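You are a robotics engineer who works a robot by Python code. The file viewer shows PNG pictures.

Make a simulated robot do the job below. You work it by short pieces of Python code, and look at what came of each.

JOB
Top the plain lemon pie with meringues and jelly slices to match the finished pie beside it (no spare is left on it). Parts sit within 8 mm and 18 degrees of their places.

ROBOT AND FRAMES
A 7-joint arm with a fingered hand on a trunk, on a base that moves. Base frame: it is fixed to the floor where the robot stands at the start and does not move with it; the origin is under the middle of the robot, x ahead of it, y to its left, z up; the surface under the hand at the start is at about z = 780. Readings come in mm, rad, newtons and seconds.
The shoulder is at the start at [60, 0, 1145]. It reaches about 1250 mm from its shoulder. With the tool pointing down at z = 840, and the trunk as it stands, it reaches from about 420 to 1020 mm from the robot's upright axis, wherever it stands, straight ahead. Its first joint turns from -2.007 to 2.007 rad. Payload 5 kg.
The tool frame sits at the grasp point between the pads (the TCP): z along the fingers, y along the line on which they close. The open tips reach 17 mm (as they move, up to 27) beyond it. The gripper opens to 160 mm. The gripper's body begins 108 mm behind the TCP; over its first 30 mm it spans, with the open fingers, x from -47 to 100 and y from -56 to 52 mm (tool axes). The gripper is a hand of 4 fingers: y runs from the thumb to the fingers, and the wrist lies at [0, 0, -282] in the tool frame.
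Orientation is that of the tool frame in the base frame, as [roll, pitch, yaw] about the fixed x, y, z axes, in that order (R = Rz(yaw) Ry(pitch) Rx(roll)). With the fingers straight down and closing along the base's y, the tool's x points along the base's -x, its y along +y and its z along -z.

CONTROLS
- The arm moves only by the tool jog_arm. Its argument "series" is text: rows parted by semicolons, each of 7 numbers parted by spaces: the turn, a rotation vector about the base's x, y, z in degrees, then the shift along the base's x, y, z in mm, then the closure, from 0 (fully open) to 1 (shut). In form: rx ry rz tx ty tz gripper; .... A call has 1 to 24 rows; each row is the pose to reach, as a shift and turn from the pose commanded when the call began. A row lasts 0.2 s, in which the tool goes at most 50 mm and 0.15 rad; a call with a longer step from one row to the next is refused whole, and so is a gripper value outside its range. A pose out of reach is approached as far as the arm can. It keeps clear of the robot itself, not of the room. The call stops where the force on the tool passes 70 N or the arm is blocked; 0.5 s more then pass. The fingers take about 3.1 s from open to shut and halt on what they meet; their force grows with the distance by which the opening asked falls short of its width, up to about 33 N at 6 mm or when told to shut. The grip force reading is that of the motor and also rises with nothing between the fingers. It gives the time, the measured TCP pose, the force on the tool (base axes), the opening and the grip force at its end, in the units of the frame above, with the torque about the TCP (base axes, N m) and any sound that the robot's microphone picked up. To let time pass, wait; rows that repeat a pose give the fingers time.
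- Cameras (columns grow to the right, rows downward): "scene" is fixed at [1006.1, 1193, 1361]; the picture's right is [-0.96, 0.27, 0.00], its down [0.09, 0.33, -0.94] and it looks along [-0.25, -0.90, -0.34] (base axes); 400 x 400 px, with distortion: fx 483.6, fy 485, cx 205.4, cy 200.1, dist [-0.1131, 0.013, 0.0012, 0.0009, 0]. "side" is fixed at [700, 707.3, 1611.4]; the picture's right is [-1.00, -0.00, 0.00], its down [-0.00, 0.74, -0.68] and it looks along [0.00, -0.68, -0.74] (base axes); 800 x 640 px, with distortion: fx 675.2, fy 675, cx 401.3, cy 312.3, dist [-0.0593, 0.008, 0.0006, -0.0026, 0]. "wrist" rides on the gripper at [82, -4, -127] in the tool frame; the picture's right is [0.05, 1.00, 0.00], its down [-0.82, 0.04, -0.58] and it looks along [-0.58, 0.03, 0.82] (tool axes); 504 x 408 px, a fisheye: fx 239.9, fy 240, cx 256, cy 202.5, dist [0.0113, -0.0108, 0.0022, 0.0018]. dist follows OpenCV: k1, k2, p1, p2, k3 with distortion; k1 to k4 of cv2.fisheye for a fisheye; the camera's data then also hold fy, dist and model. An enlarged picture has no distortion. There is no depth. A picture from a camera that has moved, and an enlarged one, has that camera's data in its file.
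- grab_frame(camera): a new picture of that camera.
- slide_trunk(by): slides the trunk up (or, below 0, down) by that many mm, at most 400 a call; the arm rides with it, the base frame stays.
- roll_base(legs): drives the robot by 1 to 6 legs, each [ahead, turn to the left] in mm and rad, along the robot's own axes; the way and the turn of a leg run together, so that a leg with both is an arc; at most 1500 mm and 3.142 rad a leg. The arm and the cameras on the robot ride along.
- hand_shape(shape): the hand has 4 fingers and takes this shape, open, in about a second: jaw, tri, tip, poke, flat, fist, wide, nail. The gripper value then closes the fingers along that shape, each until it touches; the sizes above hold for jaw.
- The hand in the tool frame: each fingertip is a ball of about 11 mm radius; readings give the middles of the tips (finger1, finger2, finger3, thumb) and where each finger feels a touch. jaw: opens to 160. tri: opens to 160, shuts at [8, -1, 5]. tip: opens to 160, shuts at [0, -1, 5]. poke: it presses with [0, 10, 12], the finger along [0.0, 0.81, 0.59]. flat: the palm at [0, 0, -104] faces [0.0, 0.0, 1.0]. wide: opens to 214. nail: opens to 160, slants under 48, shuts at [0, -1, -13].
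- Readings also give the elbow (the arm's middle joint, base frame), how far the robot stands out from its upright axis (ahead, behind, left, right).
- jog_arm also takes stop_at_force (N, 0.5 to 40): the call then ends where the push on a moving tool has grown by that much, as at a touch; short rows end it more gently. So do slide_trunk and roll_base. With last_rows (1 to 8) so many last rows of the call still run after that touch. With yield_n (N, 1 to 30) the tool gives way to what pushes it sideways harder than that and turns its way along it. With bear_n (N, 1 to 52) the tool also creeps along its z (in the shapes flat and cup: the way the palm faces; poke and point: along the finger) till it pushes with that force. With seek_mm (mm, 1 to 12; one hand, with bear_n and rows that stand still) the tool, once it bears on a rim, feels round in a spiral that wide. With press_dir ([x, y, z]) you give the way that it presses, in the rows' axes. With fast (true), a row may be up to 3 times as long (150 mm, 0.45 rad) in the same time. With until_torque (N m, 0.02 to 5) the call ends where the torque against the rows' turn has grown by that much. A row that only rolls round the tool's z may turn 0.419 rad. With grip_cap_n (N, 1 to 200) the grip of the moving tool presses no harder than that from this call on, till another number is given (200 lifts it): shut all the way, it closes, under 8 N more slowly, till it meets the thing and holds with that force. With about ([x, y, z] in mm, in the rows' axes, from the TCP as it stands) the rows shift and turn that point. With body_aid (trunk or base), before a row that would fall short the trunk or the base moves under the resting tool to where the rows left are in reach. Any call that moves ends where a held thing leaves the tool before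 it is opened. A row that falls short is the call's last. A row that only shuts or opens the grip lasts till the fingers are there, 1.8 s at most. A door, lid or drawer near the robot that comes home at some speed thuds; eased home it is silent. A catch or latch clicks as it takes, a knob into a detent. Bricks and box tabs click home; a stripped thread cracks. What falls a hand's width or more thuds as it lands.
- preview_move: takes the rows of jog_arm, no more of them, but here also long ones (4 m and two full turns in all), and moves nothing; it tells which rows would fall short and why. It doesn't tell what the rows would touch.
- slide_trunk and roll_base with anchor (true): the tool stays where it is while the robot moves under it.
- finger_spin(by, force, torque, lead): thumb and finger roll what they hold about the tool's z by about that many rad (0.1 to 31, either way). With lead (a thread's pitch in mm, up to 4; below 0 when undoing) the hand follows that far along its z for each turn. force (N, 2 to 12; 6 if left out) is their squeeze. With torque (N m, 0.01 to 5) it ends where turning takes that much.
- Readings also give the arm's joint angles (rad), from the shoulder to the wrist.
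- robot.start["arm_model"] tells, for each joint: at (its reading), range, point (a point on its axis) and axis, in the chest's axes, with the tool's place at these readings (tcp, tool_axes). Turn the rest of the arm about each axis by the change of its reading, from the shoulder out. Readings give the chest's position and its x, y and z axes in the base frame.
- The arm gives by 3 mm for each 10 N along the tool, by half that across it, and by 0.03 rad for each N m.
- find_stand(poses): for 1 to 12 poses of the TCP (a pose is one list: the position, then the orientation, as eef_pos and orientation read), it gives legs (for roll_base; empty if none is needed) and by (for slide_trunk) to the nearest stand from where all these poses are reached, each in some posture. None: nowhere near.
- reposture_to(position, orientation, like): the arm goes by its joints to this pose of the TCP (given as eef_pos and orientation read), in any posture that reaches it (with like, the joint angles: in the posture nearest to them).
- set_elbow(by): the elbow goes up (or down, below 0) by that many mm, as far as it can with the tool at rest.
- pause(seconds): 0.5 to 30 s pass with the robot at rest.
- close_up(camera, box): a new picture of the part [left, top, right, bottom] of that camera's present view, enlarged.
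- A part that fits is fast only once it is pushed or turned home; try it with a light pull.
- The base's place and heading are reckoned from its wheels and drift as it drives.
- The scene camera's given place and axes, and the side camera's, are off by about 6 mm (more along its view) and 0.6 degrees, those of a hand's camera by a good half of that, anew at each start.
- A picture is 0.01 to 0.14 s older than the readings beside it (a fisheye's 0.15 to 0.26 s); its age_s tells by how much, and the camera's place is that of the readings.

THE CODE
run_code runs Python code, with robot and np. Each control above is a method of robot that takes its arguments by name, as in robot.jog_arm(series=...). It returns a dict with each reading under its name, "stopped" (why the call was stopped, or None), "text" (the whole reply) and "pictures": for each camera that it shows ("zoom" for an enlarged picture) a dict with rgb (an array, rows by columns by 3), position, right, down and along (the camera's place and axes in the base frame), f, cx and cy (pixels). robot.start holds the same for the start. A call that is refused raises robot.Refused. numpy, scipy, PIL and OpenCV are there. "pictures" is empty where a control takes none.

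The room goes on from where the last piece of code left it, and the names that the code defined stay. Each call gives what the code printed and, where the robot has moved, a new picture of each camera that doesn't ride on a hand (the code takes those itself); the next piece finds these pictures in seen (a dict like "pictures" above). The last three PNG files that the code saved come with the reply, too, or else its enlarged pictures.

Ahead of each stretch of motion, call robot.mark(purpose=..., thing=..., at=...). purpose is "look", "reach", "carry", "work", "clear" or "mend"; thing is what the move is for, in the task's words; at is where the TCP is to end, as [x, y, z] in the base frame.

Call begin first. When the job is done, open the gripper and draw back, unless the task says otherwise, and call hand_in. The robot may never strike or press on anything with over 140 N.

Request:
begin()

```text
The code runs in /workdir/runs/start0.
time: 0.0
eef_pos: [587.9, -391.5, 1061.6]
orientation: [-3.141, 0.001, 3.14]
ft_force: [0.5, -0.1, -0.3]
ft_torque: [-0.02, 0.02, 0.0]
width: 160.1
grasp_force: 0.1
shape: jaw
fingertips: [[29.7, 90.6, 7.6], [0.0, 90.0, 7.1], [-29.8, 89.9, 6.9], [0.0, -91.9, 4.2]]
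joint angles: [0.916, 0.475, 0.365, 1.737, -0.201, 0.967, -2.044]
elbow: [234.4, -198.5, 1568.8]
trunk travel left (down, up): [-500.0, 490.0]
robot x, y, heading: [-0.9, 1.8, -0.003]
stands out: [654.0, 310.0, 350.0, 500.0]
chest position: [0.4, 1.3, 1144.2]
chest axes: [[1.0, 0.0, -0.0001], [0.0, 1.0, 0.0001], [0.0001, -0.0001, 1.0]]
at 0 s; pictures: scene, side
```

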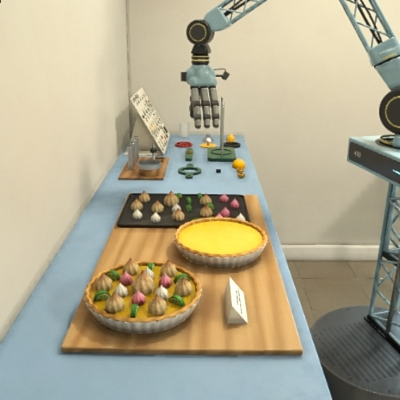

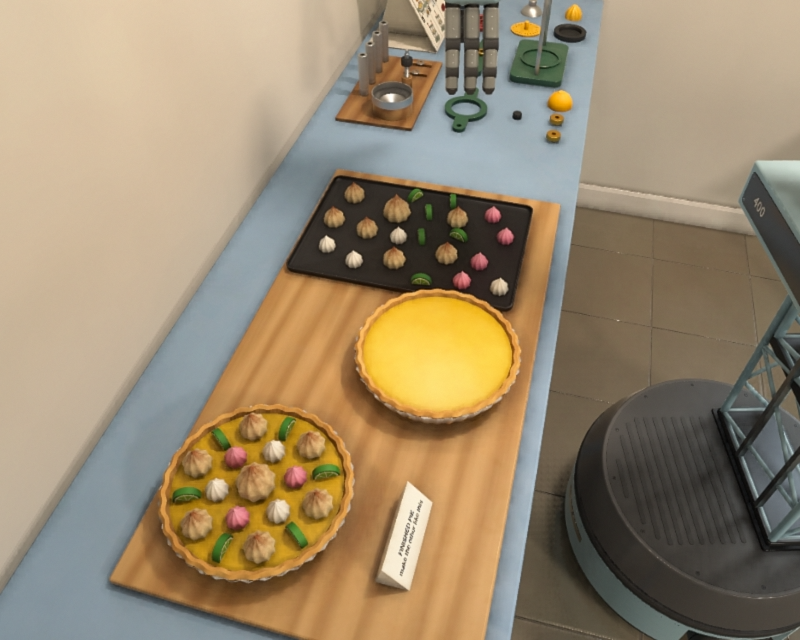

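```python
import numpy as np, cv2
from PIL import Image
print(robot.start.keys())
for k,v in robot.start['pictures'].items():
    print(k,{a:(b if a!='rgb' else b.shape) for a,b in v.items()})
print(robot.start['arm_model'])
r=robot.close_up(camera='side',box=[150,390,370,600])
print(r['text'])
z=r['pictures']['zoom']; print({a:(b if a!='rgb' else b.shape) for a,b in z.items()})
Z1=z
Image.fromarray(z['rgb']).save('z1.png')
r=robot.close_up(camera='side',box=[280,160,550,320])
Z2=r['pictures']['zoom'];Image.fromarray(Z2['rgb']).save('z2.png')
r=robot.grab_frame(camera='wrist')
W0=r['pictures']['wrist'];Image.fromarray(W0['rgb']).save('w0.png')
print({a:(b if a!='rgb' else b.shape) for a,b in W0.items()})
```

```text
dict_keys(['stopped', 'text', 'time', 'eef_pos', 'orientation', 'ft_force', 'ft_torque', 'width', 'grasp_force', 'shape', 'fingertips', 'joint angles', 'elbow', 'trunk travel left (down, up)', 'robot x, y, heading', 'stands out', 'chest position', 'chest axes', 'pictures', 'arm_model'])
scene {'position': array([1006.1, 1193. , 1361. ]), 'right': array([-0.9627,  0.2704,  0.    ]), 'down': array([ 0.0927,  0.3301, -0.9394]), 'along': array([-0.254 , -0.9044, -0.3429]), 'f': 483.6, 'cx': 205.4, 'cy': 200.1, 'fy': 485.0, 'dist': array([-0.1131,  0.013 ,  0.0012,  0.0009,  0.    ]), 'model': 'radial', 'age_s': 0.051, 'rgb': (400, 400, 3)}
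wrist {'position': array([ 505.3, -396.2, 1188.9]), 'right': array([-0.0506,  0.9988, -0.0013]), 'down': array([0.8152, 0.0421, 0.5776]), 'along': array([ 0.5769,  0.0282, -0.8163]), 'f': 239.9, 'cx': 256.0, 'cy': 202.5, 'fy': 240.0, 'dist': array([ 0.0113, -0.0108,  0.0022,  0.0018]), 'model': 'fisheye', 'age_s': 0.194, 'rgb': (408, 504, 3)}
side {'position': array([ 700. ,  707.3, 1611.4]), 'right': array([-1.    , -0.0027,  0.    ]), 'down': array([-0.002 ,  0.7355, -0.6775]), 'along': array([ 0.0018, -0.6775, -0.7355]), 'f': 675.2, 'cx': 401.3, 'cy': 312.3, 'fy': 675.0, 'dist': array([-0.0593,  0.008 ,  0.0006, -0.0026,  0.    ]), 'model': 'radial', 'age_s': 0.073, 'rgb': (640, 800, 3)}
{'at': [0.91595, 0.4749, 0.3653, 1.73678, -0.20001, 0.96656, -2.04413], 'range': [[-1.95477, 1.95477], [-0.31416, 2.70526], [-2.56563, 2.56563], [0.03491, 2.56563], [-2.86234, 2.86234], [-2.00713, 2.00713], [-3.00197, 3.00197]], 'point': [[59.9, 0.1, -99.9], [59.9, 0.1, 0.1], [101.6, -54.2, 133.3], [233.0, -199.9, 425.6], [358.5, -273.9, 376.7], [588.0, -391.4, 198.7], [588.0, -391.5, 128.7]], 'axis': [[0.0001, -0.0001, -1.0], [0.7931, 0.609, 0.0], [0.2784, -0.3625, 0.8894], [0.5472, 0.8209, 0.1633], [0.7325, -0.3753, -0.568], [0.4559, 0.8901, -0.0003], [0.0, -0.0003, -1.0]], 'slides': [False, False, False, False, False, False, False], 'tcp': [588.0, -391.5, -83.0], 'tool_axes': [[-1.0, -0.0001, 0.0], [-0.0001, 1.0, -0.0003], [0.0, -0.0003, -1.0]]}
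2.98 times; it has an f, cx and cy of its own
{'position': array([ 700. ,  707.3, 1611.4]), 'right': array([-1.    , -0.0027,  0.    ]), 'down': array([-0.002 ,  0.7355, -0.6775]), 'along': array([ 0.0018, -0.6775, -0.7355]), 'f': 2012.9, 'cx': 826.5, 'cy': -231.9, 'age_s': 0.073, 'rgb': (640, 800, 3)}
{'position': array([ 505.3, -396.2, 1188.9]), 'right': array([-0.0506,  0.9988, -0.0013]), 'down': array([0.8152, 0.0421, 0.5776]), 'along': array([ 0.5769,  0.0282, -0.8163]), 'f': 239.9, 'cx': 256.0, 'cy': 202.5, 'fy': 240.0, 'dist': array([ 0.0113, -0.0108,  0.0022,  0.0018]), 'model': 'fisheye', 'age_s': 0.194, 'rgb': (408, 504, 3)}
at 0 s; pictures: z1.png, z2.png, w0.png
```

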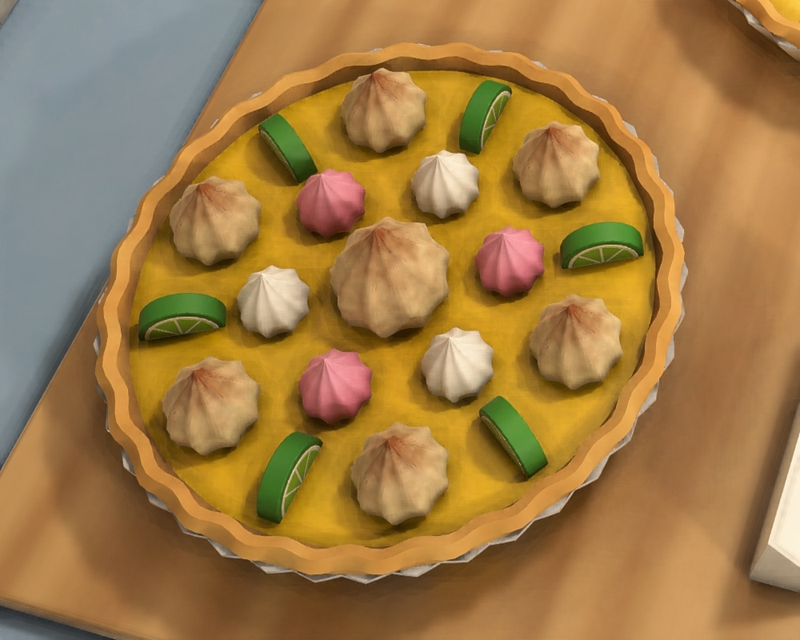

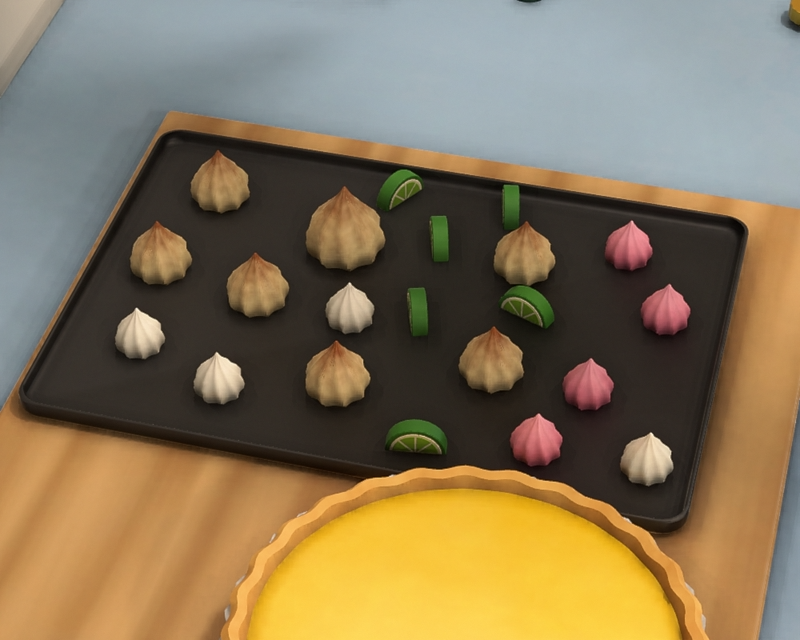

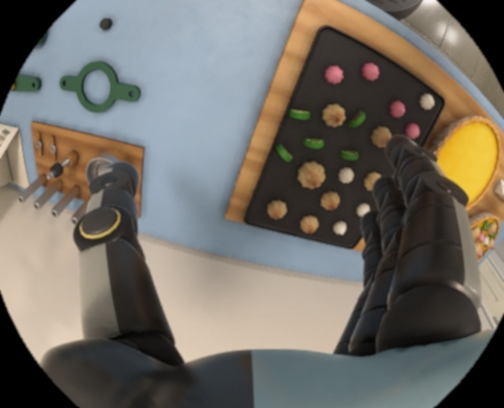

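```python
def cu(cam,box,name=None):
    r=robot.close_up(camera=cam,box=list(box))
    z=r['pictures']['zoom']
    if name: Image.fromarray(z['rgb']).save(name)
    return z
Z3=cu('side',[345,470,470,600],'z3.png')
Z4=cu('scene',[75,245,210,345],'z4.png')
Z5=cu('scene',[110,175,275,280],'z5.png')
for z in (Z3,Z4,Z5): print(z['f'],z['cx'],z['cy'],z['rgb'].shape)
```

```text
3251.5 367.8 -761.7 (640, 800, 3)
1406.8 386.5 -79.2 (400, 400, 3)
1165.4 231.5 133.5 (400, 400, 3)
at 0 s; pictures: z3.png, z4.png, z5.png
```

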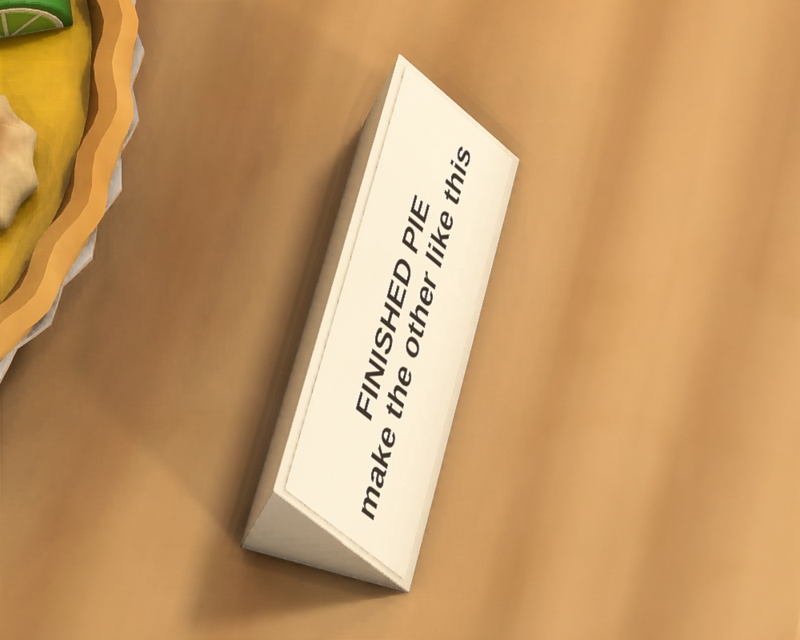

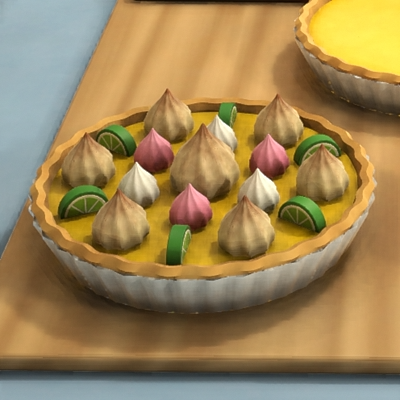

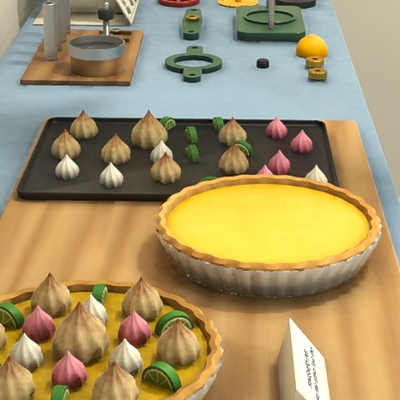

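```python
from scipy.spatial.transform import Rotation as Rot
from scipy.optimize import least_squares
def Rcam(c): 
    M=np.array([c['right'],c['down'],c['along']],float)
    U,S,Vt=np.linalg.svd(M); return U@Vt
def proj(c,P):
    P=np.atleast_2d(np.array(P,float)); q=(P-c['position'])@Rcam(c).T
    m=c.get('model')
    if m=='fisheye':
        r=np.hypot(q[:,0],q[:,1]); th=np.arctan2(r,q[:,2]); k=c['dist']
        td=th*(1+k[0]*th**2+k[1]*th**4+k[2]*th**6+k[3]*th**8); s=td/np.maximum(r,1e-9)
        return np.c_[c['f']*q[:,0]*s+c['cx'],c['fy']*q[:,1]*s+c['cy']]
    x=q[:,0]/q[:,2];y=q[:,1]/q[:,2]
    if m=='radial':
        k1,k2,p1,p2,k3=c['dist'];r2=x*x+y*y;s=1+k1*r2+k2*r2**2+k3*r2**3
        x,y=x*s+2*p1*x*y+p2*(r2+2*x*x),y*s+p1*(r2+2*y*y)+2*p2*x*y
    return np.c_[c['f']*x+c['cx'],c.get('fy',c['f'])*y+c['cy']]
def ray(c,uv):
    uv=np.atleast_2d(np.array(uv,float)); m=c.get('model')
    K=np.array([[c['f'],0,c['cx']],[0,c.get('fy',c['f']),c['cy']],[0,0,1]])
    if m=='fisheye':
        xd=(uv[:,0]-c['cx'])/c['f'];yd=(uv[:,1]-c['cy'])/c['fy'];td=np.hypot(xd,yd);th=td.copy();k=c['dist']
        for _ in range(20): th=td/(1+k[0]*th**2+k[1]*th**4+k[2]*th**6+k[3]*th**8)
        s=np.sin(th)/np.maximum(td,1e-9); d=np.c_[xd*s,yd*s,np.cos(th)]
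    else:
        if m=='radial': n=cv2.undistortPoints(uv.reshape(-1,1,2),K,np.array(c['dist'])).reshape(-1,2)
        else: n=np.c_[(uv[:,0]-c['cx'])/c['f'],(uv[:,1]-c['cy'])/c['f']]
        d=np.c_[n,np.ones(len(n))]
    d=d@Rcam(c); return d/np.linalg.norm(d,axis=1,keepdims=True)
def onz(c,uv,z):
    d=ray(c,uv); t=(z-c['position'][2])/d[:,2]; return c['position']+d*t[:,None]
def tri(obs):
    A=np.zeros((3,3));b=np.zeros(3)
    for c,uv in obs:
        d=ray(c,uv)[0];M=np.eye(3)-np.outer(d,d);A+=M;b+=M@c['position']
    P=np.linalg.solve(A,b)
    return P,[round(float(np.linalg.norm(np.cross(P-c['position'],ray(c,uv)[0]))),1) for c,uv in obs]
def mosaic(cam,box,k=5):
    c=robot.start['pictures'][cam]; H,W=c['rgb'].shape[:2]
    F=c['f']*k
    cs=np.array([[box[0],box[1]],[box[2],box[1]],[box[0],box[3]],[box[2],box[3]]],float)
    d=ray(c,cs)@Rcam(c).T; n=d[:,:2]/d[:,2:]*F
    lo=np.floor(n.min(0));hi=np.ceil(n.max(0))
    w,h=(hi-lo).astype(int); acc=np.zeros((h,w,3));wt=np.zeros((h,w))
    bw,bh=W/k,H/k
    nx=int(np.ceil((box[2]-box[0]-bw)/(bw*.8)))+1;ny=int(np.ceil((box[3]-box[1]-bh)/(bh*.8)))+1
    for x in np.linspace(box[0],max(box[0],box[2]-bw),max(nx,1)):
        for y in np.linspace(box[1],max(box[1],box[3]-bh),max(ny,1)):
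            z=cu(cam,[int(x),int(y),int(x+bw),int(y+bh)])
            s=F/z['f'];M=np.array([[s,0,-z['cx']*s-lo[0]],[0,s,-z['cy']*s-lo[1]]])
            hh,ww=z['rgb'].shape[:2]
            wy=np.minimum(np.arange(hh),np.arange(hh)[::-1])[:,None];wx=np.minimum(np.arange(ww),np.arange(ww)[::-1])[None]
            m=np.minimum(wx,wy).astype(np.float32)**2
            mw=cv2.warpAffine(m,M,(int(w),int(h)));acc+=cv2.warpAffine(z['rgb'],M,(int(w),int(h)),flags=cv2.INTER_CUBIC)*mw[...,None];wt+=mw
    o={a:c[a] for a in('position','right','down','along')};o.update(f=F,cx=-lo[0],cy=-lo[1],rgb=(acc/np.maximum(wt,1e-6)[...,None]).clip(0,255).astype(np.uint8))
    return o
MS=mosaic('side',[100,150,570,620],5)
MC=mosaic('scene',[55,180,310,360],6)
print(MS['rgb'].shape,MC['rgb'].shape)
Image.fromarray(MS['rgb']).save('ms.png');Image.fromarray(MC['rgb']).save('mc.png')
```

```text
(2394, 2396, 3) (1102, 1563, 3)
at 0 s; pictures: mc.png
```

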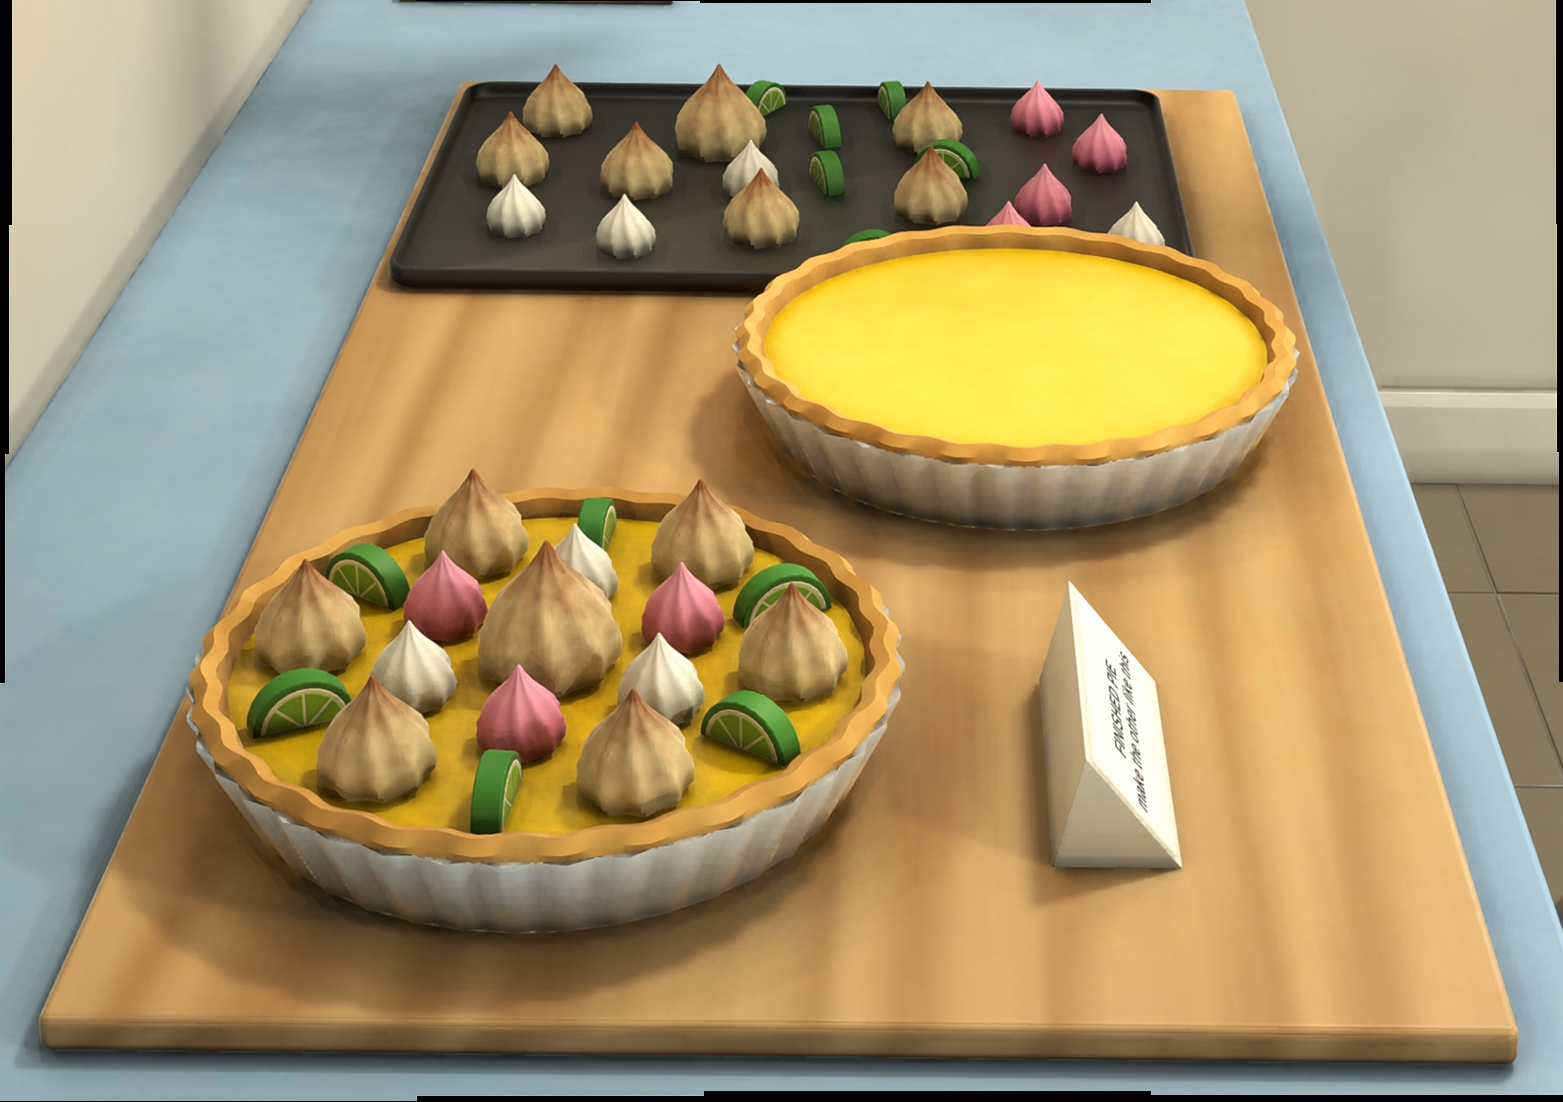

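```python
Image.fromarray(MS['rgb'][1200:2300,200:1400]).save('a.png')
Image.fromarray(MS['rgb'][50:950,900:2300]).save('b.png')
Image.fromarray(MS['rgb'][650:1500,1200:2250]).save('c.png')
```

```text
at 0 s; pictures: a.png, b.png, c.png
```

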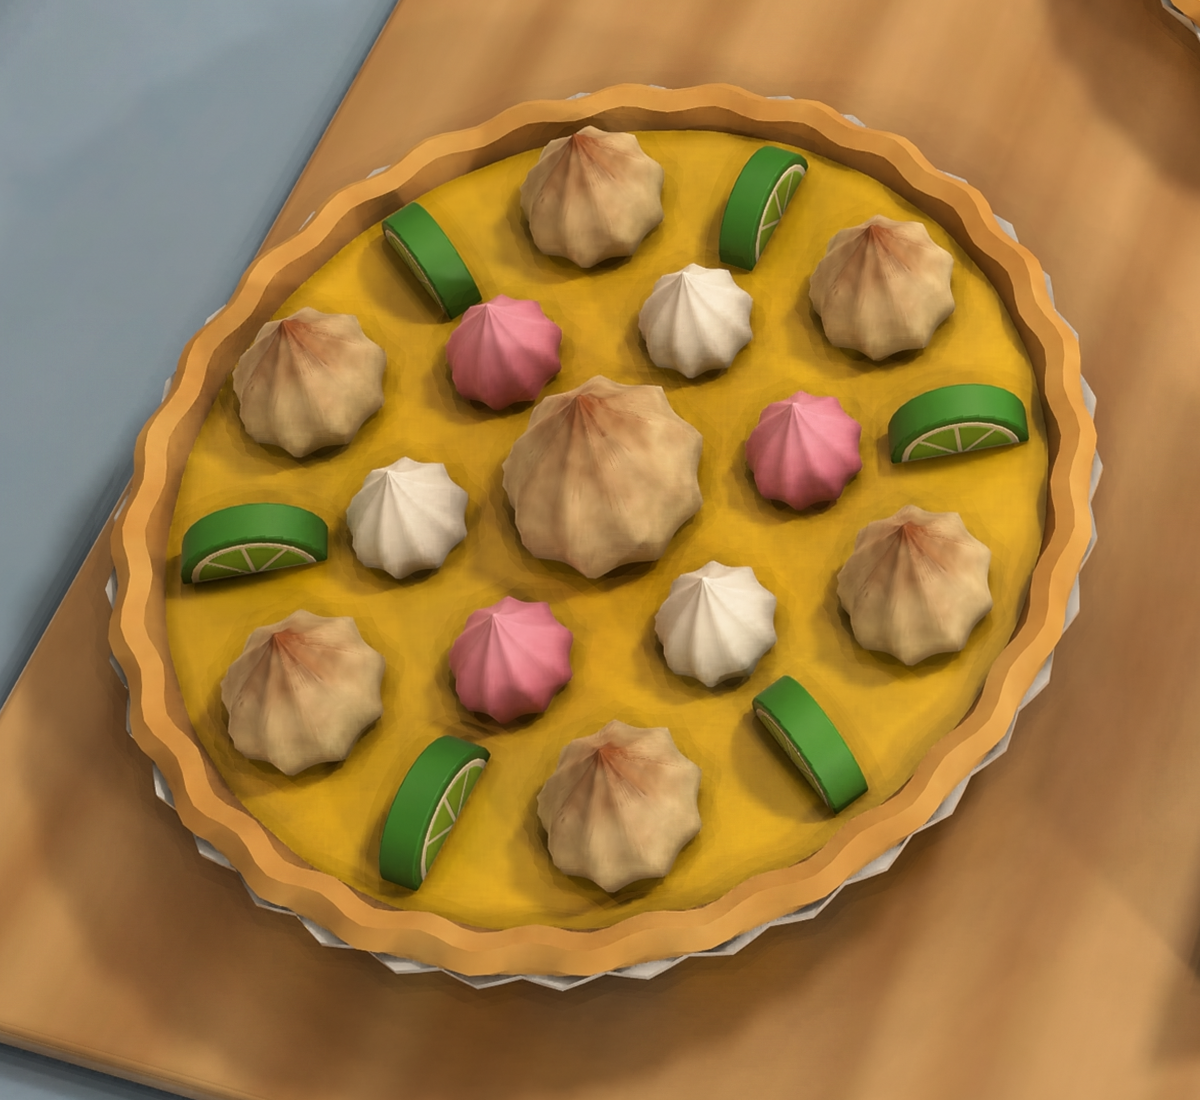

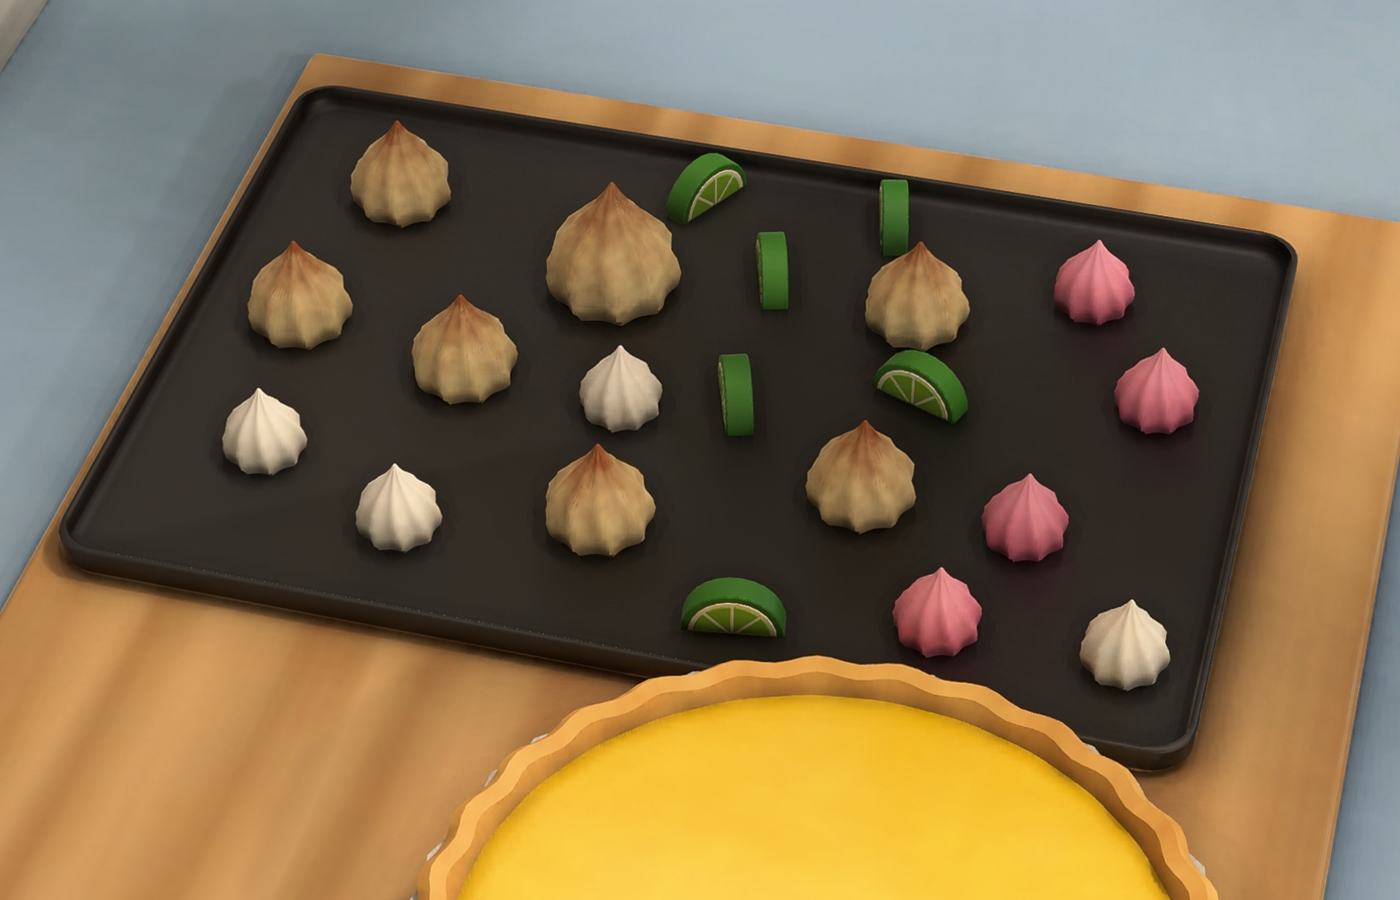

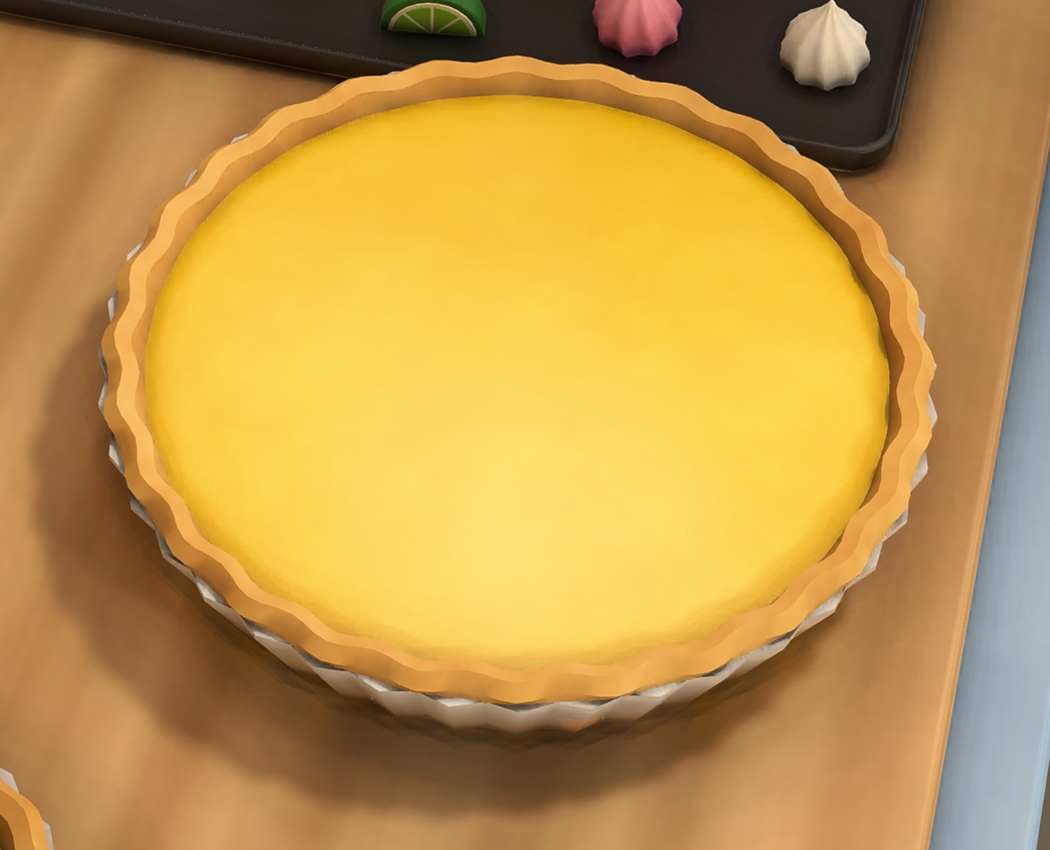

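```python
oa=np.array([200,1200]);ob=np.array([900,50]);oc=np.array([1200,650])
ref={'rL':((586,397),(547,541)),'rMa':((580,133),(473,469)),'rMb':((877,226),(700,479)),'rMc':((909,524),(791,583)),'rMd':((606,752),(632,688)),'rMe':((279,636),(372,676)),'rMf':((286,320),(305,560)),
'rPa':((490,303),(443,550)),'rWb':((686,273),(576,525)),'rPc':((797,402),(682,562)),'rWd':((706,581),(659,632)),'rPe':((497,617),(518,664)),'rWf':((390,473),(409,620))}
tr={'M1':((397,121),(555,64)),'M2':((293,240),(511,111)),'M3':((460,294),(636,121)),'M4':((598,443),(762,168)),'M5':((865,420),(930,146)),'M6':((920,241),(928,81)),'L':((612,181),(719,64)),
'W1':((258,388),(514,174)),'W2':((394,463),(624,194)),'W3':((620,345),(751,139)),'W4':((1131,599),(1136,201)),'P1':((1099,239),(1037,80)),'P2':((1163,347),(1101,113)),'P3':((1030,473),(1045,163)),'P4':((941,567),(1008,200))}
OBS={}
for k,(a,b) in ref.items(): OBS[k]=(np.array(a)+oa,np.array(b))
for k,(a,b) in tr.items(): OBS[k]=(np.array(a)+ob,np.array(b))
for k,(a,b) in OBS.items():
    P,e=tri([(MS,a),(MC,b)]);print(k,P.round(1),e)
def Rof(r): return Rot.from_euler('xyz',r['orientation']).as_matrix()
def tipsW(r): return np.array(r['eef_pos'])+np.array(r['fingertips'])@Rof(r).T
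T0=tipsW(robot.start);print(T0)
def drawpts(c,Ps,name,rad=None,scale=1):
    im=np.ascontiguousarray(c['rgb'].copy())
    if scale!=1: im=cv2.resize(im,None,fx=scale,fy=scale,interpolation=cv2.INTER_CUBIC)
    for P in Ps:
        u=(proj(c,P)[0]+.5)*scale-.5
        rr=3 if rad is None else rad*c['f']*scale/np.linalg.norm(P-c['position'])
        cv2.circle(im,(int(u[0]*16),int(u[1]*16)),int(rr*16),(255,0,0),1,cv2.LINE_AA,4)
    Image.fromarray(im).save(name)
H1=cu('side',[405,0,538,107]);H2=cu('scene',[170,75,237,142])
drawpts(H1,T0,'a.png',11);drawpts(H2,T0,'b.png',11,2)
```

```text
rL [887.  284.9 873. ] [2.0, 2.0]
rMa [902.9 200.5 862.3] [1.7, 1.7]
rMb [821.5 228.  860.6] [1.5, 1.5]
rMc [806.  311.5 858.8] [1.5, 1.5]
rMd [872.  369.5 860.3] [2.6, 2.6]
rMe [953.4 341.9 861.9] [2.7, 2.7]
rMf [969.  257.4 863. ] [2.2, 2.2]
rPa [920.1 247.7 855. ] [1.8, 1.8]
rWb [870.7 238.  853.4] [1.2, 1.2]
rPc [838.  274.8 852.5] [1.4, 1.4]
rWd [855.1 323.6 853.3] [2.0, 2.0]
rPe [904.6 333.  853.7] [2.5, 2.5]
rWf [937.  295.7 855.1] [2.3, 2.3]
M1 [ 791.6 -340.8  836.8] [1.7, 1.7]
M2 [ 826.2 -268.8  837.1] [1.4, 1.4]
M3 [ 764.1 -240.2  835.3] [1.5, 1.5]
M4 [ 713.4 -164.3  831.5] [2.0, 2.0]
M5 [ 620.2 -179.5  828.7] [2.4, 2.4]
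M6 [ 595.1 -275.6  830.6] [3.3, 3.3]
L [ 709.  -292.   845.5] [2.5, 2.5]
W1 [ 834.6 -197.9  827.9] [0.8, 0.8]
W2 [ 784.6 -161.   825.7] [1.1, 1.1]
W3 [ 706.1 -223.5  825.5] [2.0, 2.0]
W4 [ 533.6 -101.4  818.1] [2.7, 2.7]
P1 [ 526.7 -290.7  819.6] [3.5, 3.5]
P2 [ 509.2 -229.6  819.1] [3.4, 3.4]
P3 [ 562.9 -161.8  819.8] [2.8, 2.8]
P4 [ 597.1 -114.8  820.3] [2.1, 2.1]
[[ 558.35199336 -300.8573454  1053.91661075]
 [ 588.05048536 -301.50434918 1054.446666  ]
 [ 617.85007353 -301.65169122 1054.67652513]
 [ 587.75777679 -483.40236305 1057.45446767]]
at 0 s; pictures: a.png, b.png
```

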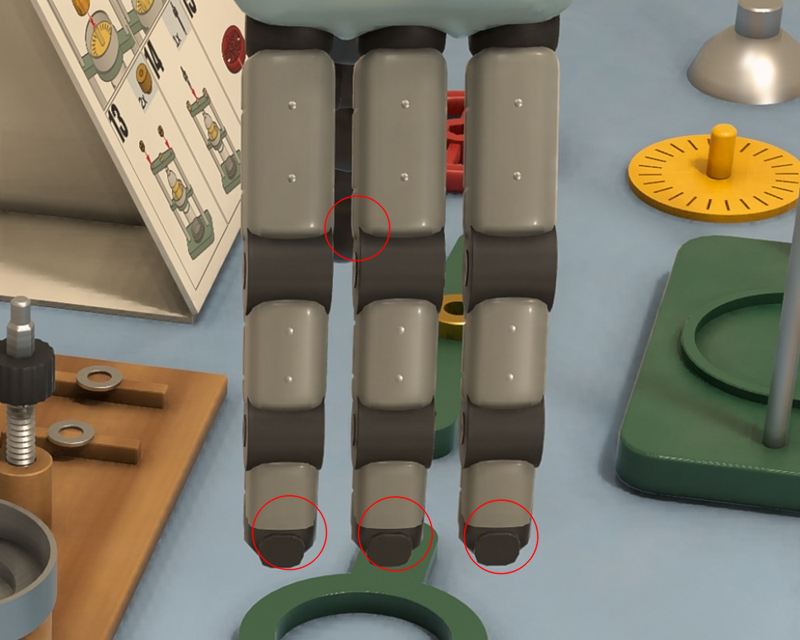

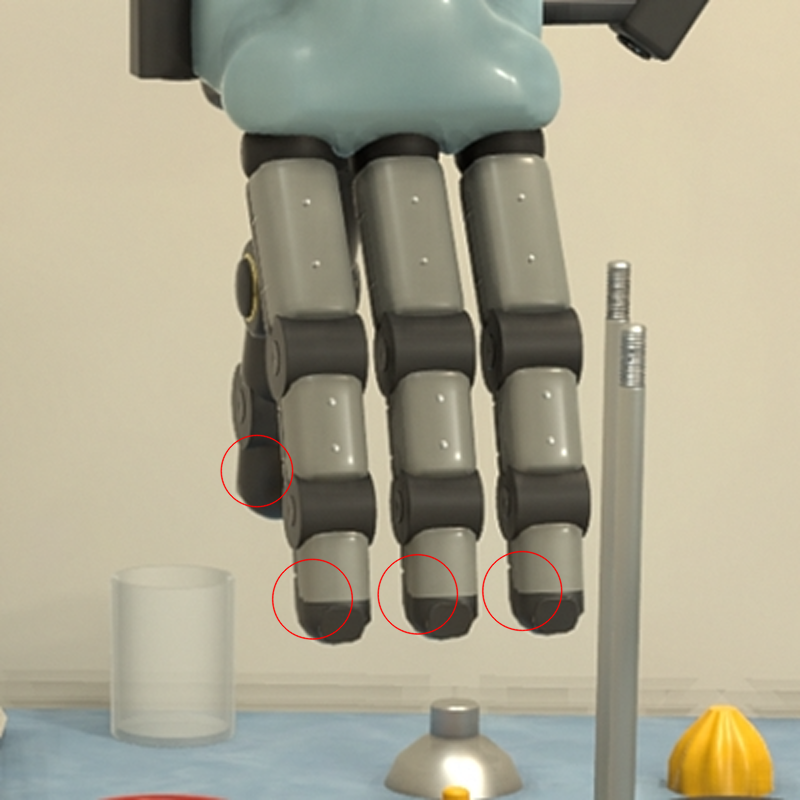

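```python
WZ=cu('wrist',[240,20,460,260],'a.png')
print({a:(b if a!='rgb' else b.shape) for a,b in WZ.items()})
WZ2=cu('wrist',[250,90,390,250],'b.png')
print({a:(b if a!='rgb' else b.shape) for a,b in WZ2.items()})
Image.fromarray(cv2.resize(W0['rgb'],None,fx=2.5,fy=2.5,interpolation=cv2.INTER_CUBIC)).save('c.png')
```

```text
{'position': array([ 505.3, -396.2, 1188.9]), 'right': array([-0.0506,  0.9988, -0.0013]), 'down': array([0.8152, 0.0421, 0.5776]), 'along': array([ 0.5769,  0.0282, -0.8163]), 'f': 203.8, 'cx': 66.7, 'cy': 436.9, 'age_s': 0.194, 'rgb': (504, 504, 3)}
{'position': array([ 505.3, -396.2, 1188.9]), 'right': array([-0.0506,  0.9988, -0.0013]), 'down': array([0.8152, 0.0421, 0.5776]), 'along': array([ 0.5769,  0.0282, -0.8163]), 'f': 633.1, 'cx': 44.7, 'cy': 361.8, 'age_s': 0.194, 'rgb': (504, 504, 3)}
at 0 s; pictures: a.png, b.png, c.png
```

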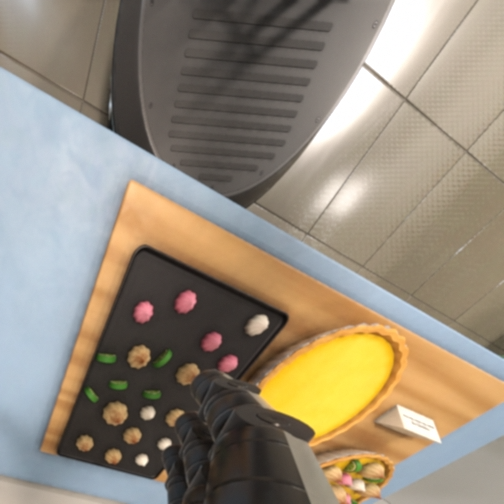

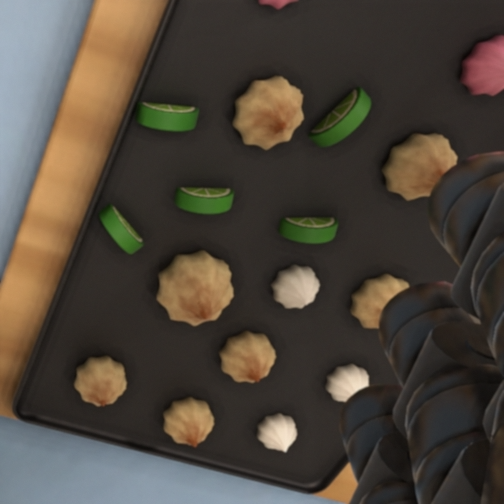

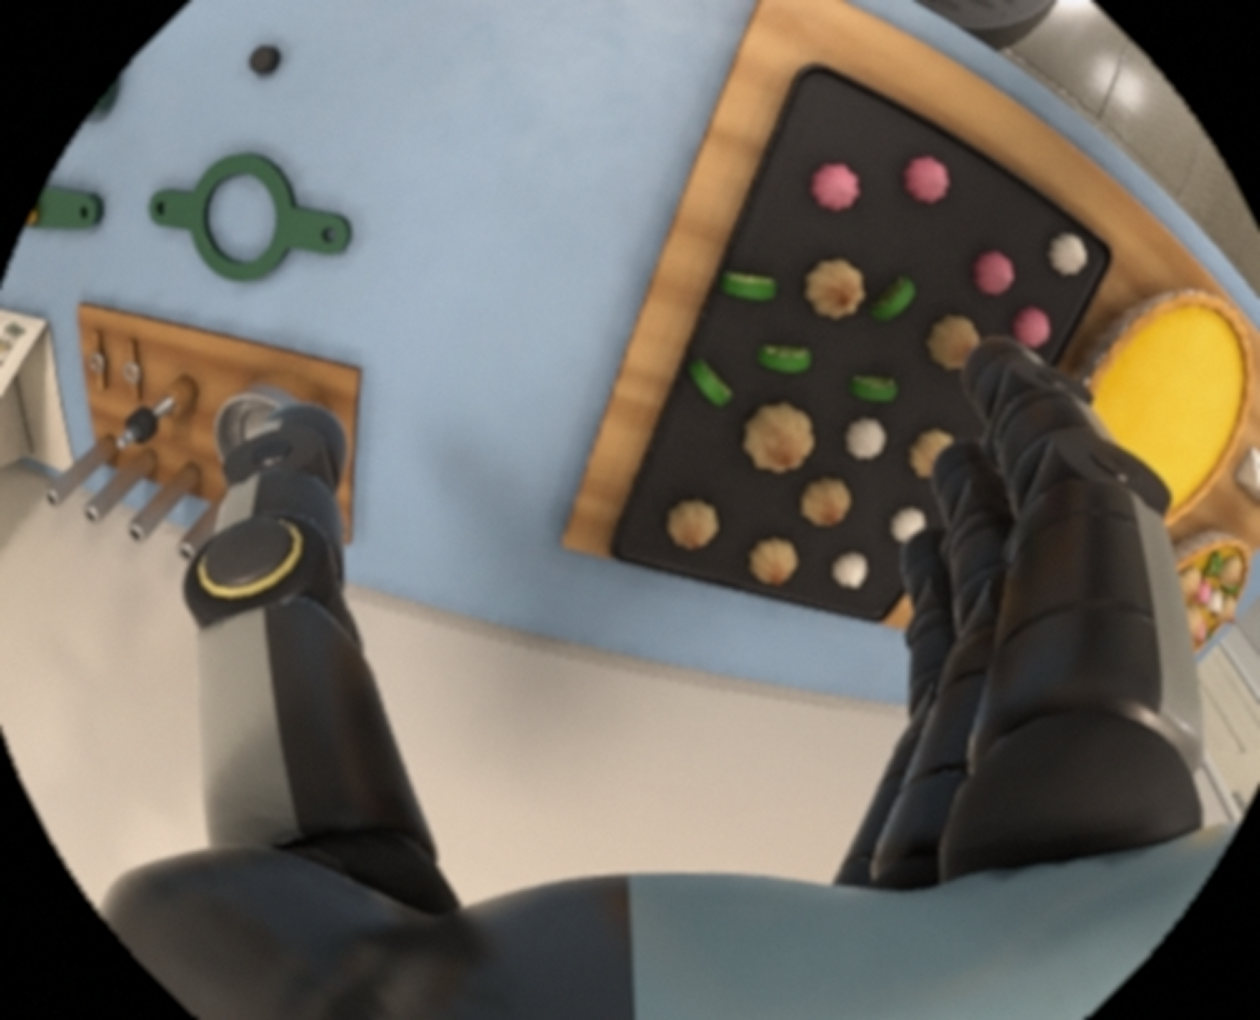

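```python
CAM0={'side':robot.start['pictures']['side'],'scene':robot.start['pictures']['scene']}
# observations: (camname, camdict, point name or xyz, uv, sigma_px)
BO=[]
for k,(a,b) in OBS.items():
    BO.append(('side',MS,k,a,1.5));BO.append(('scene',MC,k,b,1.5))
for k,uv in {'M6':(276,124),'L':(200,312),'M3':(255,379),'M1':(101,404),'M2':(195,445),'W1':(285,451)}.items(): BO.append(('wrist',WZ2,k,np.array(uv),2.0))
for i,uv in zip((2,1,0),((281,530),(389,530),(497,529))): BO.append(('side',H1,T0[i],np.array(uv),5))
for i,uv in zip((2,1,0,3),((333,604),(440,600),(546,596),(273,480))): BO.append(('scene',H2,T0[i],np.array(uv)/2,3))
def adj(name,c,D):
    d=D[name];o=dict(c);R=Rcam(c)
    o['position']=c['position']+d[:3]@R
    R2=Rot.from_rotvec(d[3:]).as_matrix().T@R
    o['right'],o['down'],o['along']=R2;return o
def kind(k):
    k=k[1:] if k[0]=='r' else k
    return {'L':0,'M':1,'P':2,'W':2}[k[0]]
def BA(BO,extra=None,verbose=True):
    names=sorted({o[2] for o in BO if isinstance(o[2],str)})
    def unpack(x):
        D={'side':x[:6],'scene':x[6:12],'wrist':x[12:18]};h=x[18:21];dz=x[21];P={}
        for i,k in enumerate(names):
            P[k]=np.array([x[22+2*i],x[23+2*i],h[kind(k)]+(dz if k[0]=='r' else 0)])
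        return D,P,h,dz
    def res(x):
        D,P,h,dz=unpack(x);r=[];cache={}
        for n,c,k,uv,s in BO:
            if id(c) not in cache: cache[id(c)]=adj(n,c,D)
            r+=list((proj(cache[id(c)],P[k] if isinstance(k,str) else k)[0]-uv)/s)
        for n,s in(('side',1),('scene',1),('wrist',.55)):
            r+=list(D[n][:3]/(np.array([4,4,7])*s))+list(D[n][3:]/(0.007*s))
        if extra: r+=list(extra(D,P,h,dz))
        return np.array(r)
    x0=np.r_[np.zeros(18),845,833,822,28,np.concatenate([tri([(MS,OBS[k][0]),(MC,OBS[k][1])])[0][:2] for k in names])]
    s=least_squares(res,x0,x_scale=np.r_[[1,1,1,.001,.001,.001]*3,np.ones(len(x0)-18)],loss='soft_l1',f_scale=2)
    D,P,h,dz=unpack(s.x);C=np.linalg.inv(s.jac.T@s.jac);sd=np.sqrt(np.diag(C))
    if verbose:
        print('cost',s.cost,len(s.fun));print({k:(v[:3].round(1),np.degrees(v[3:]).round(2)) for k,v in D.items()});print('h',h.round(1),dz.round(1),'sd',sd[18:26].round(1))
        for (n,c,k,uv,sg),e in zip(BO,s.fun[:2*len(BO)].reshape(-1,2)):
            if np.abs(e).max()>1.8: print('  big',n,k,(e*sg).round(1))
    return D,P,h,dz
D,PT,hh,dz=BA(BO)
for k in PT:
    s=''
    if k[0]=='r': d=PT[k]-PT['rL'];s=f'r {np.hypot(*d[:2]):.1f} ang {np.degrees(np.arctan2(d[1],d[0])):.1f}'
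    print(k,PT[k].round(1),s)
```

```text
cost 15.874864098510134 156
{'side': (array([-4.2,  0.3, -2.8]), array([-0.08,  0.21,  0.34])), 'scene': (array([1.9, 0.5, 3.6]), array([ 0.13, -0.15, -0.9 ])), 'wrist': (array([-1.1,  1.3,  7.8]), array([ 0.  , -0.14,  0.01]))}
h [845.5 834.2 826.9] 30.3 sd [1.5 1.5 1.5 1.5 1.  2.3 1.2 2.4]
L [ 709.3 -291.9  845.5] 
M1 [ 791.8 -344.2  834.2] 
M2 [ 826.6 -271.9  834.2] 
M3 [ 764.4 -241.   834.2] 
M4 [ 714.2 -160.3  834.2] 
M5 [ 622.  -171.8  834.2] 
M6 [ 596.6 -270.3  834.2] 
P1 [ 529.6 -280.1  826.9] 
P2 [ 512.6 -218.7  826.9] 
P3 [ 565.6 -152.3  826.9] 
P4 [ 599.4 -106.1  826.9] 
W1 [ 834.9 -198.5  826.9] 
W2 [ 785.  -158.7  826.9] 
W3 [ 706.8 -221.1  826.9] 
W4 [537.2 -90.3 826.9] 
rL [887.1 288.5 875.8] r 0.0 ang 0.0
rMa [903.  203.8 864.6] r 86.2 ang -79.4
rMb [822.  232.8 864.6] r 85.8 ang -139.5
rMc [806.7 317.1 864.6] r 85.4 ang 160.4
rMd [872.  373.9 864.6] r 86.7 ang 100.0
rMe [953.1 345.2 864.6] r 87.0 ang 40.7
rMf [969.  260.1 864.6] r 86.6 ang -19.2
rPa [920.2 250.9 857.2] r 50.1 ang -48.8
rPc [838.4 279.8 857.2] r 49.5 ang -169.8
rPe [904.5 337.  857.2] r 51.4 ang 70.3
rWb [870.9 242.3 857.2] r 48.9 ang -109.4
rWd [855.4 327.9 857.2] r 50.6 ang 128.9
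rWf [937.  298.8 857.2] r 50.9 ang 11.7
at 0 s; pictures: none, as the robot has not moved
```

```python
A=lambda n,c: adj(n,c,D)
ms,mc=A('side',MS),A('scene',MC)
def ortho(c,x0,x1,y0,y1,z,s=4):
    # picture: right = -x, down = +y (as the side camera)
    X,Y=np.meshgrid(np.arange(x1,x0,-1/s),np.arange(y0,y1,1/s))
    u=proj(c,np.c_[X.ravel(),Y.ravel(),np.full(X.size,z)]).astype(np.float32)
    return cv2.remap(c['rgb'],u[:,0].reshape(X.shape),u[:,1].reshape(X.shape),cv2.INTER_LINEAR)
for n,a,b in [('f',(194,584),(254,738)),('d1',(836,812),(786,766)),('d2',(753,706),(702,735)),('a',(449,319),(394,609))]:
    print(n,tri([(ms,np.array(a)+oa),(mc,b)]))
print('tray lime',tri([(ms,np.array((951,423))+ob),(mc,(972,180))]))
# filling edge of plain pie
def edge_pts(c,cen,angs,z):
    out=[]
    im=cv2.GaussianBlur(c['rgb'],(0,0),1).astype(np.float32)
    for a in np.radians(angs):
        r=np.arange(95,125,.2);u=proj(c,np.c_[cen[0]+r*np.cos(a),cen[1]+r*np.sin(a),np.full(len(r),z)]).astype(np.float32)
        p=cv2.remap(im,u[None,:,0],u[None,:,1],cv2.INTER_LINEAR)[0]
        g=(p[:,1]-p[:,2])/(p[:,0]+1); dg=np.gradient(g); i=np.argmin(dg); out.append(u[i])
    return np.array(out)
c0=onz(ms,np.array((518,380))+oc,829)[0];print(c0)
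e1=edge_pts(ms,c0,np.arange(-175,0,4),829);e2=edge_pts(mc,c0,np.arange(-180,-20,4),829)
def f(x): return np.r_[np.hypot(*(onz(ms,e1,x[2])[:,:2]-x[:2]).T)-x[3],np.hypot(*(onz(mc,e2,x[2])[:,:2]-x[:2]).T)-x[3]]
s=least_squares(f,[*c0[:2],829,110],loss='soft_l1',f_scale=.4);print(s.x,np.round(s.fun,1))
PC=s.x.copy()
Image.fromarray(ortho(ms,PC[0]-140,PC[0]+140,PC[1]-140,PC[1]+140,PC[2],3)).save('a.png')
Image.fromarray(ortho(ms,887.2-140,887.2+140,288.8-140,288.8+140,PC[2],3)).save('b.png')
```

```text
f (array([990.78731269, 312.30534182, 826.55141727]), [0.8, 0.8])
d1 (array([822.13722904, 373.33866264, 828.08817066]), [0.9, 0.9])
d2 (array([845.18151791, 346.18554269, 827.05790873]), [0.9, 0.9])
a (array([937.93967225, 238.80831535, 829.08190919]), [0.5, 0.5])
tray lime (array([ 586.75907544, -212.87441002,  796.37123883]), [0.0, 0.0])
[648.00298012  73.24205634 829.        ]
[647.6641677   66.56246703 829.00082132 111.70537142] [-0.8 10.7 -0.6 -0.4 -0.8 -0.1 -0.1 -0.3 -0.1  0.2 -0.2  0.1  0.2  0.2
 -0.1  0.1  0.4  0.2  0.1  0.2 -0.2  0.4  0.   0.1  0.2 -0.3 -0.1  0.1
 -0.3 -0.2  0.1  0.  -0.1  0.1 -0.1  0.1  0.1  0.3 -0.   0.4  0.5  0.1
  0.4  0.5 -0.2 -0.1 -0.8  0.4  0.3 -0.5  0.   0.8  0.4  0.   0.4  0.3
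 -0.2  0.5  0.2  0.4 -0.6  0.2  0.2 -0.5  0.1 -0.6  0.   0.2  0.1 -0.4
  0.3  0.1 -1.1 -0.5 -0.3 -0.6 -0.9 -0.5 -0.2 -0.2 -0.  -0.  -0.2 -0.1]
at 0 s; pictures: a.png, b.png
```

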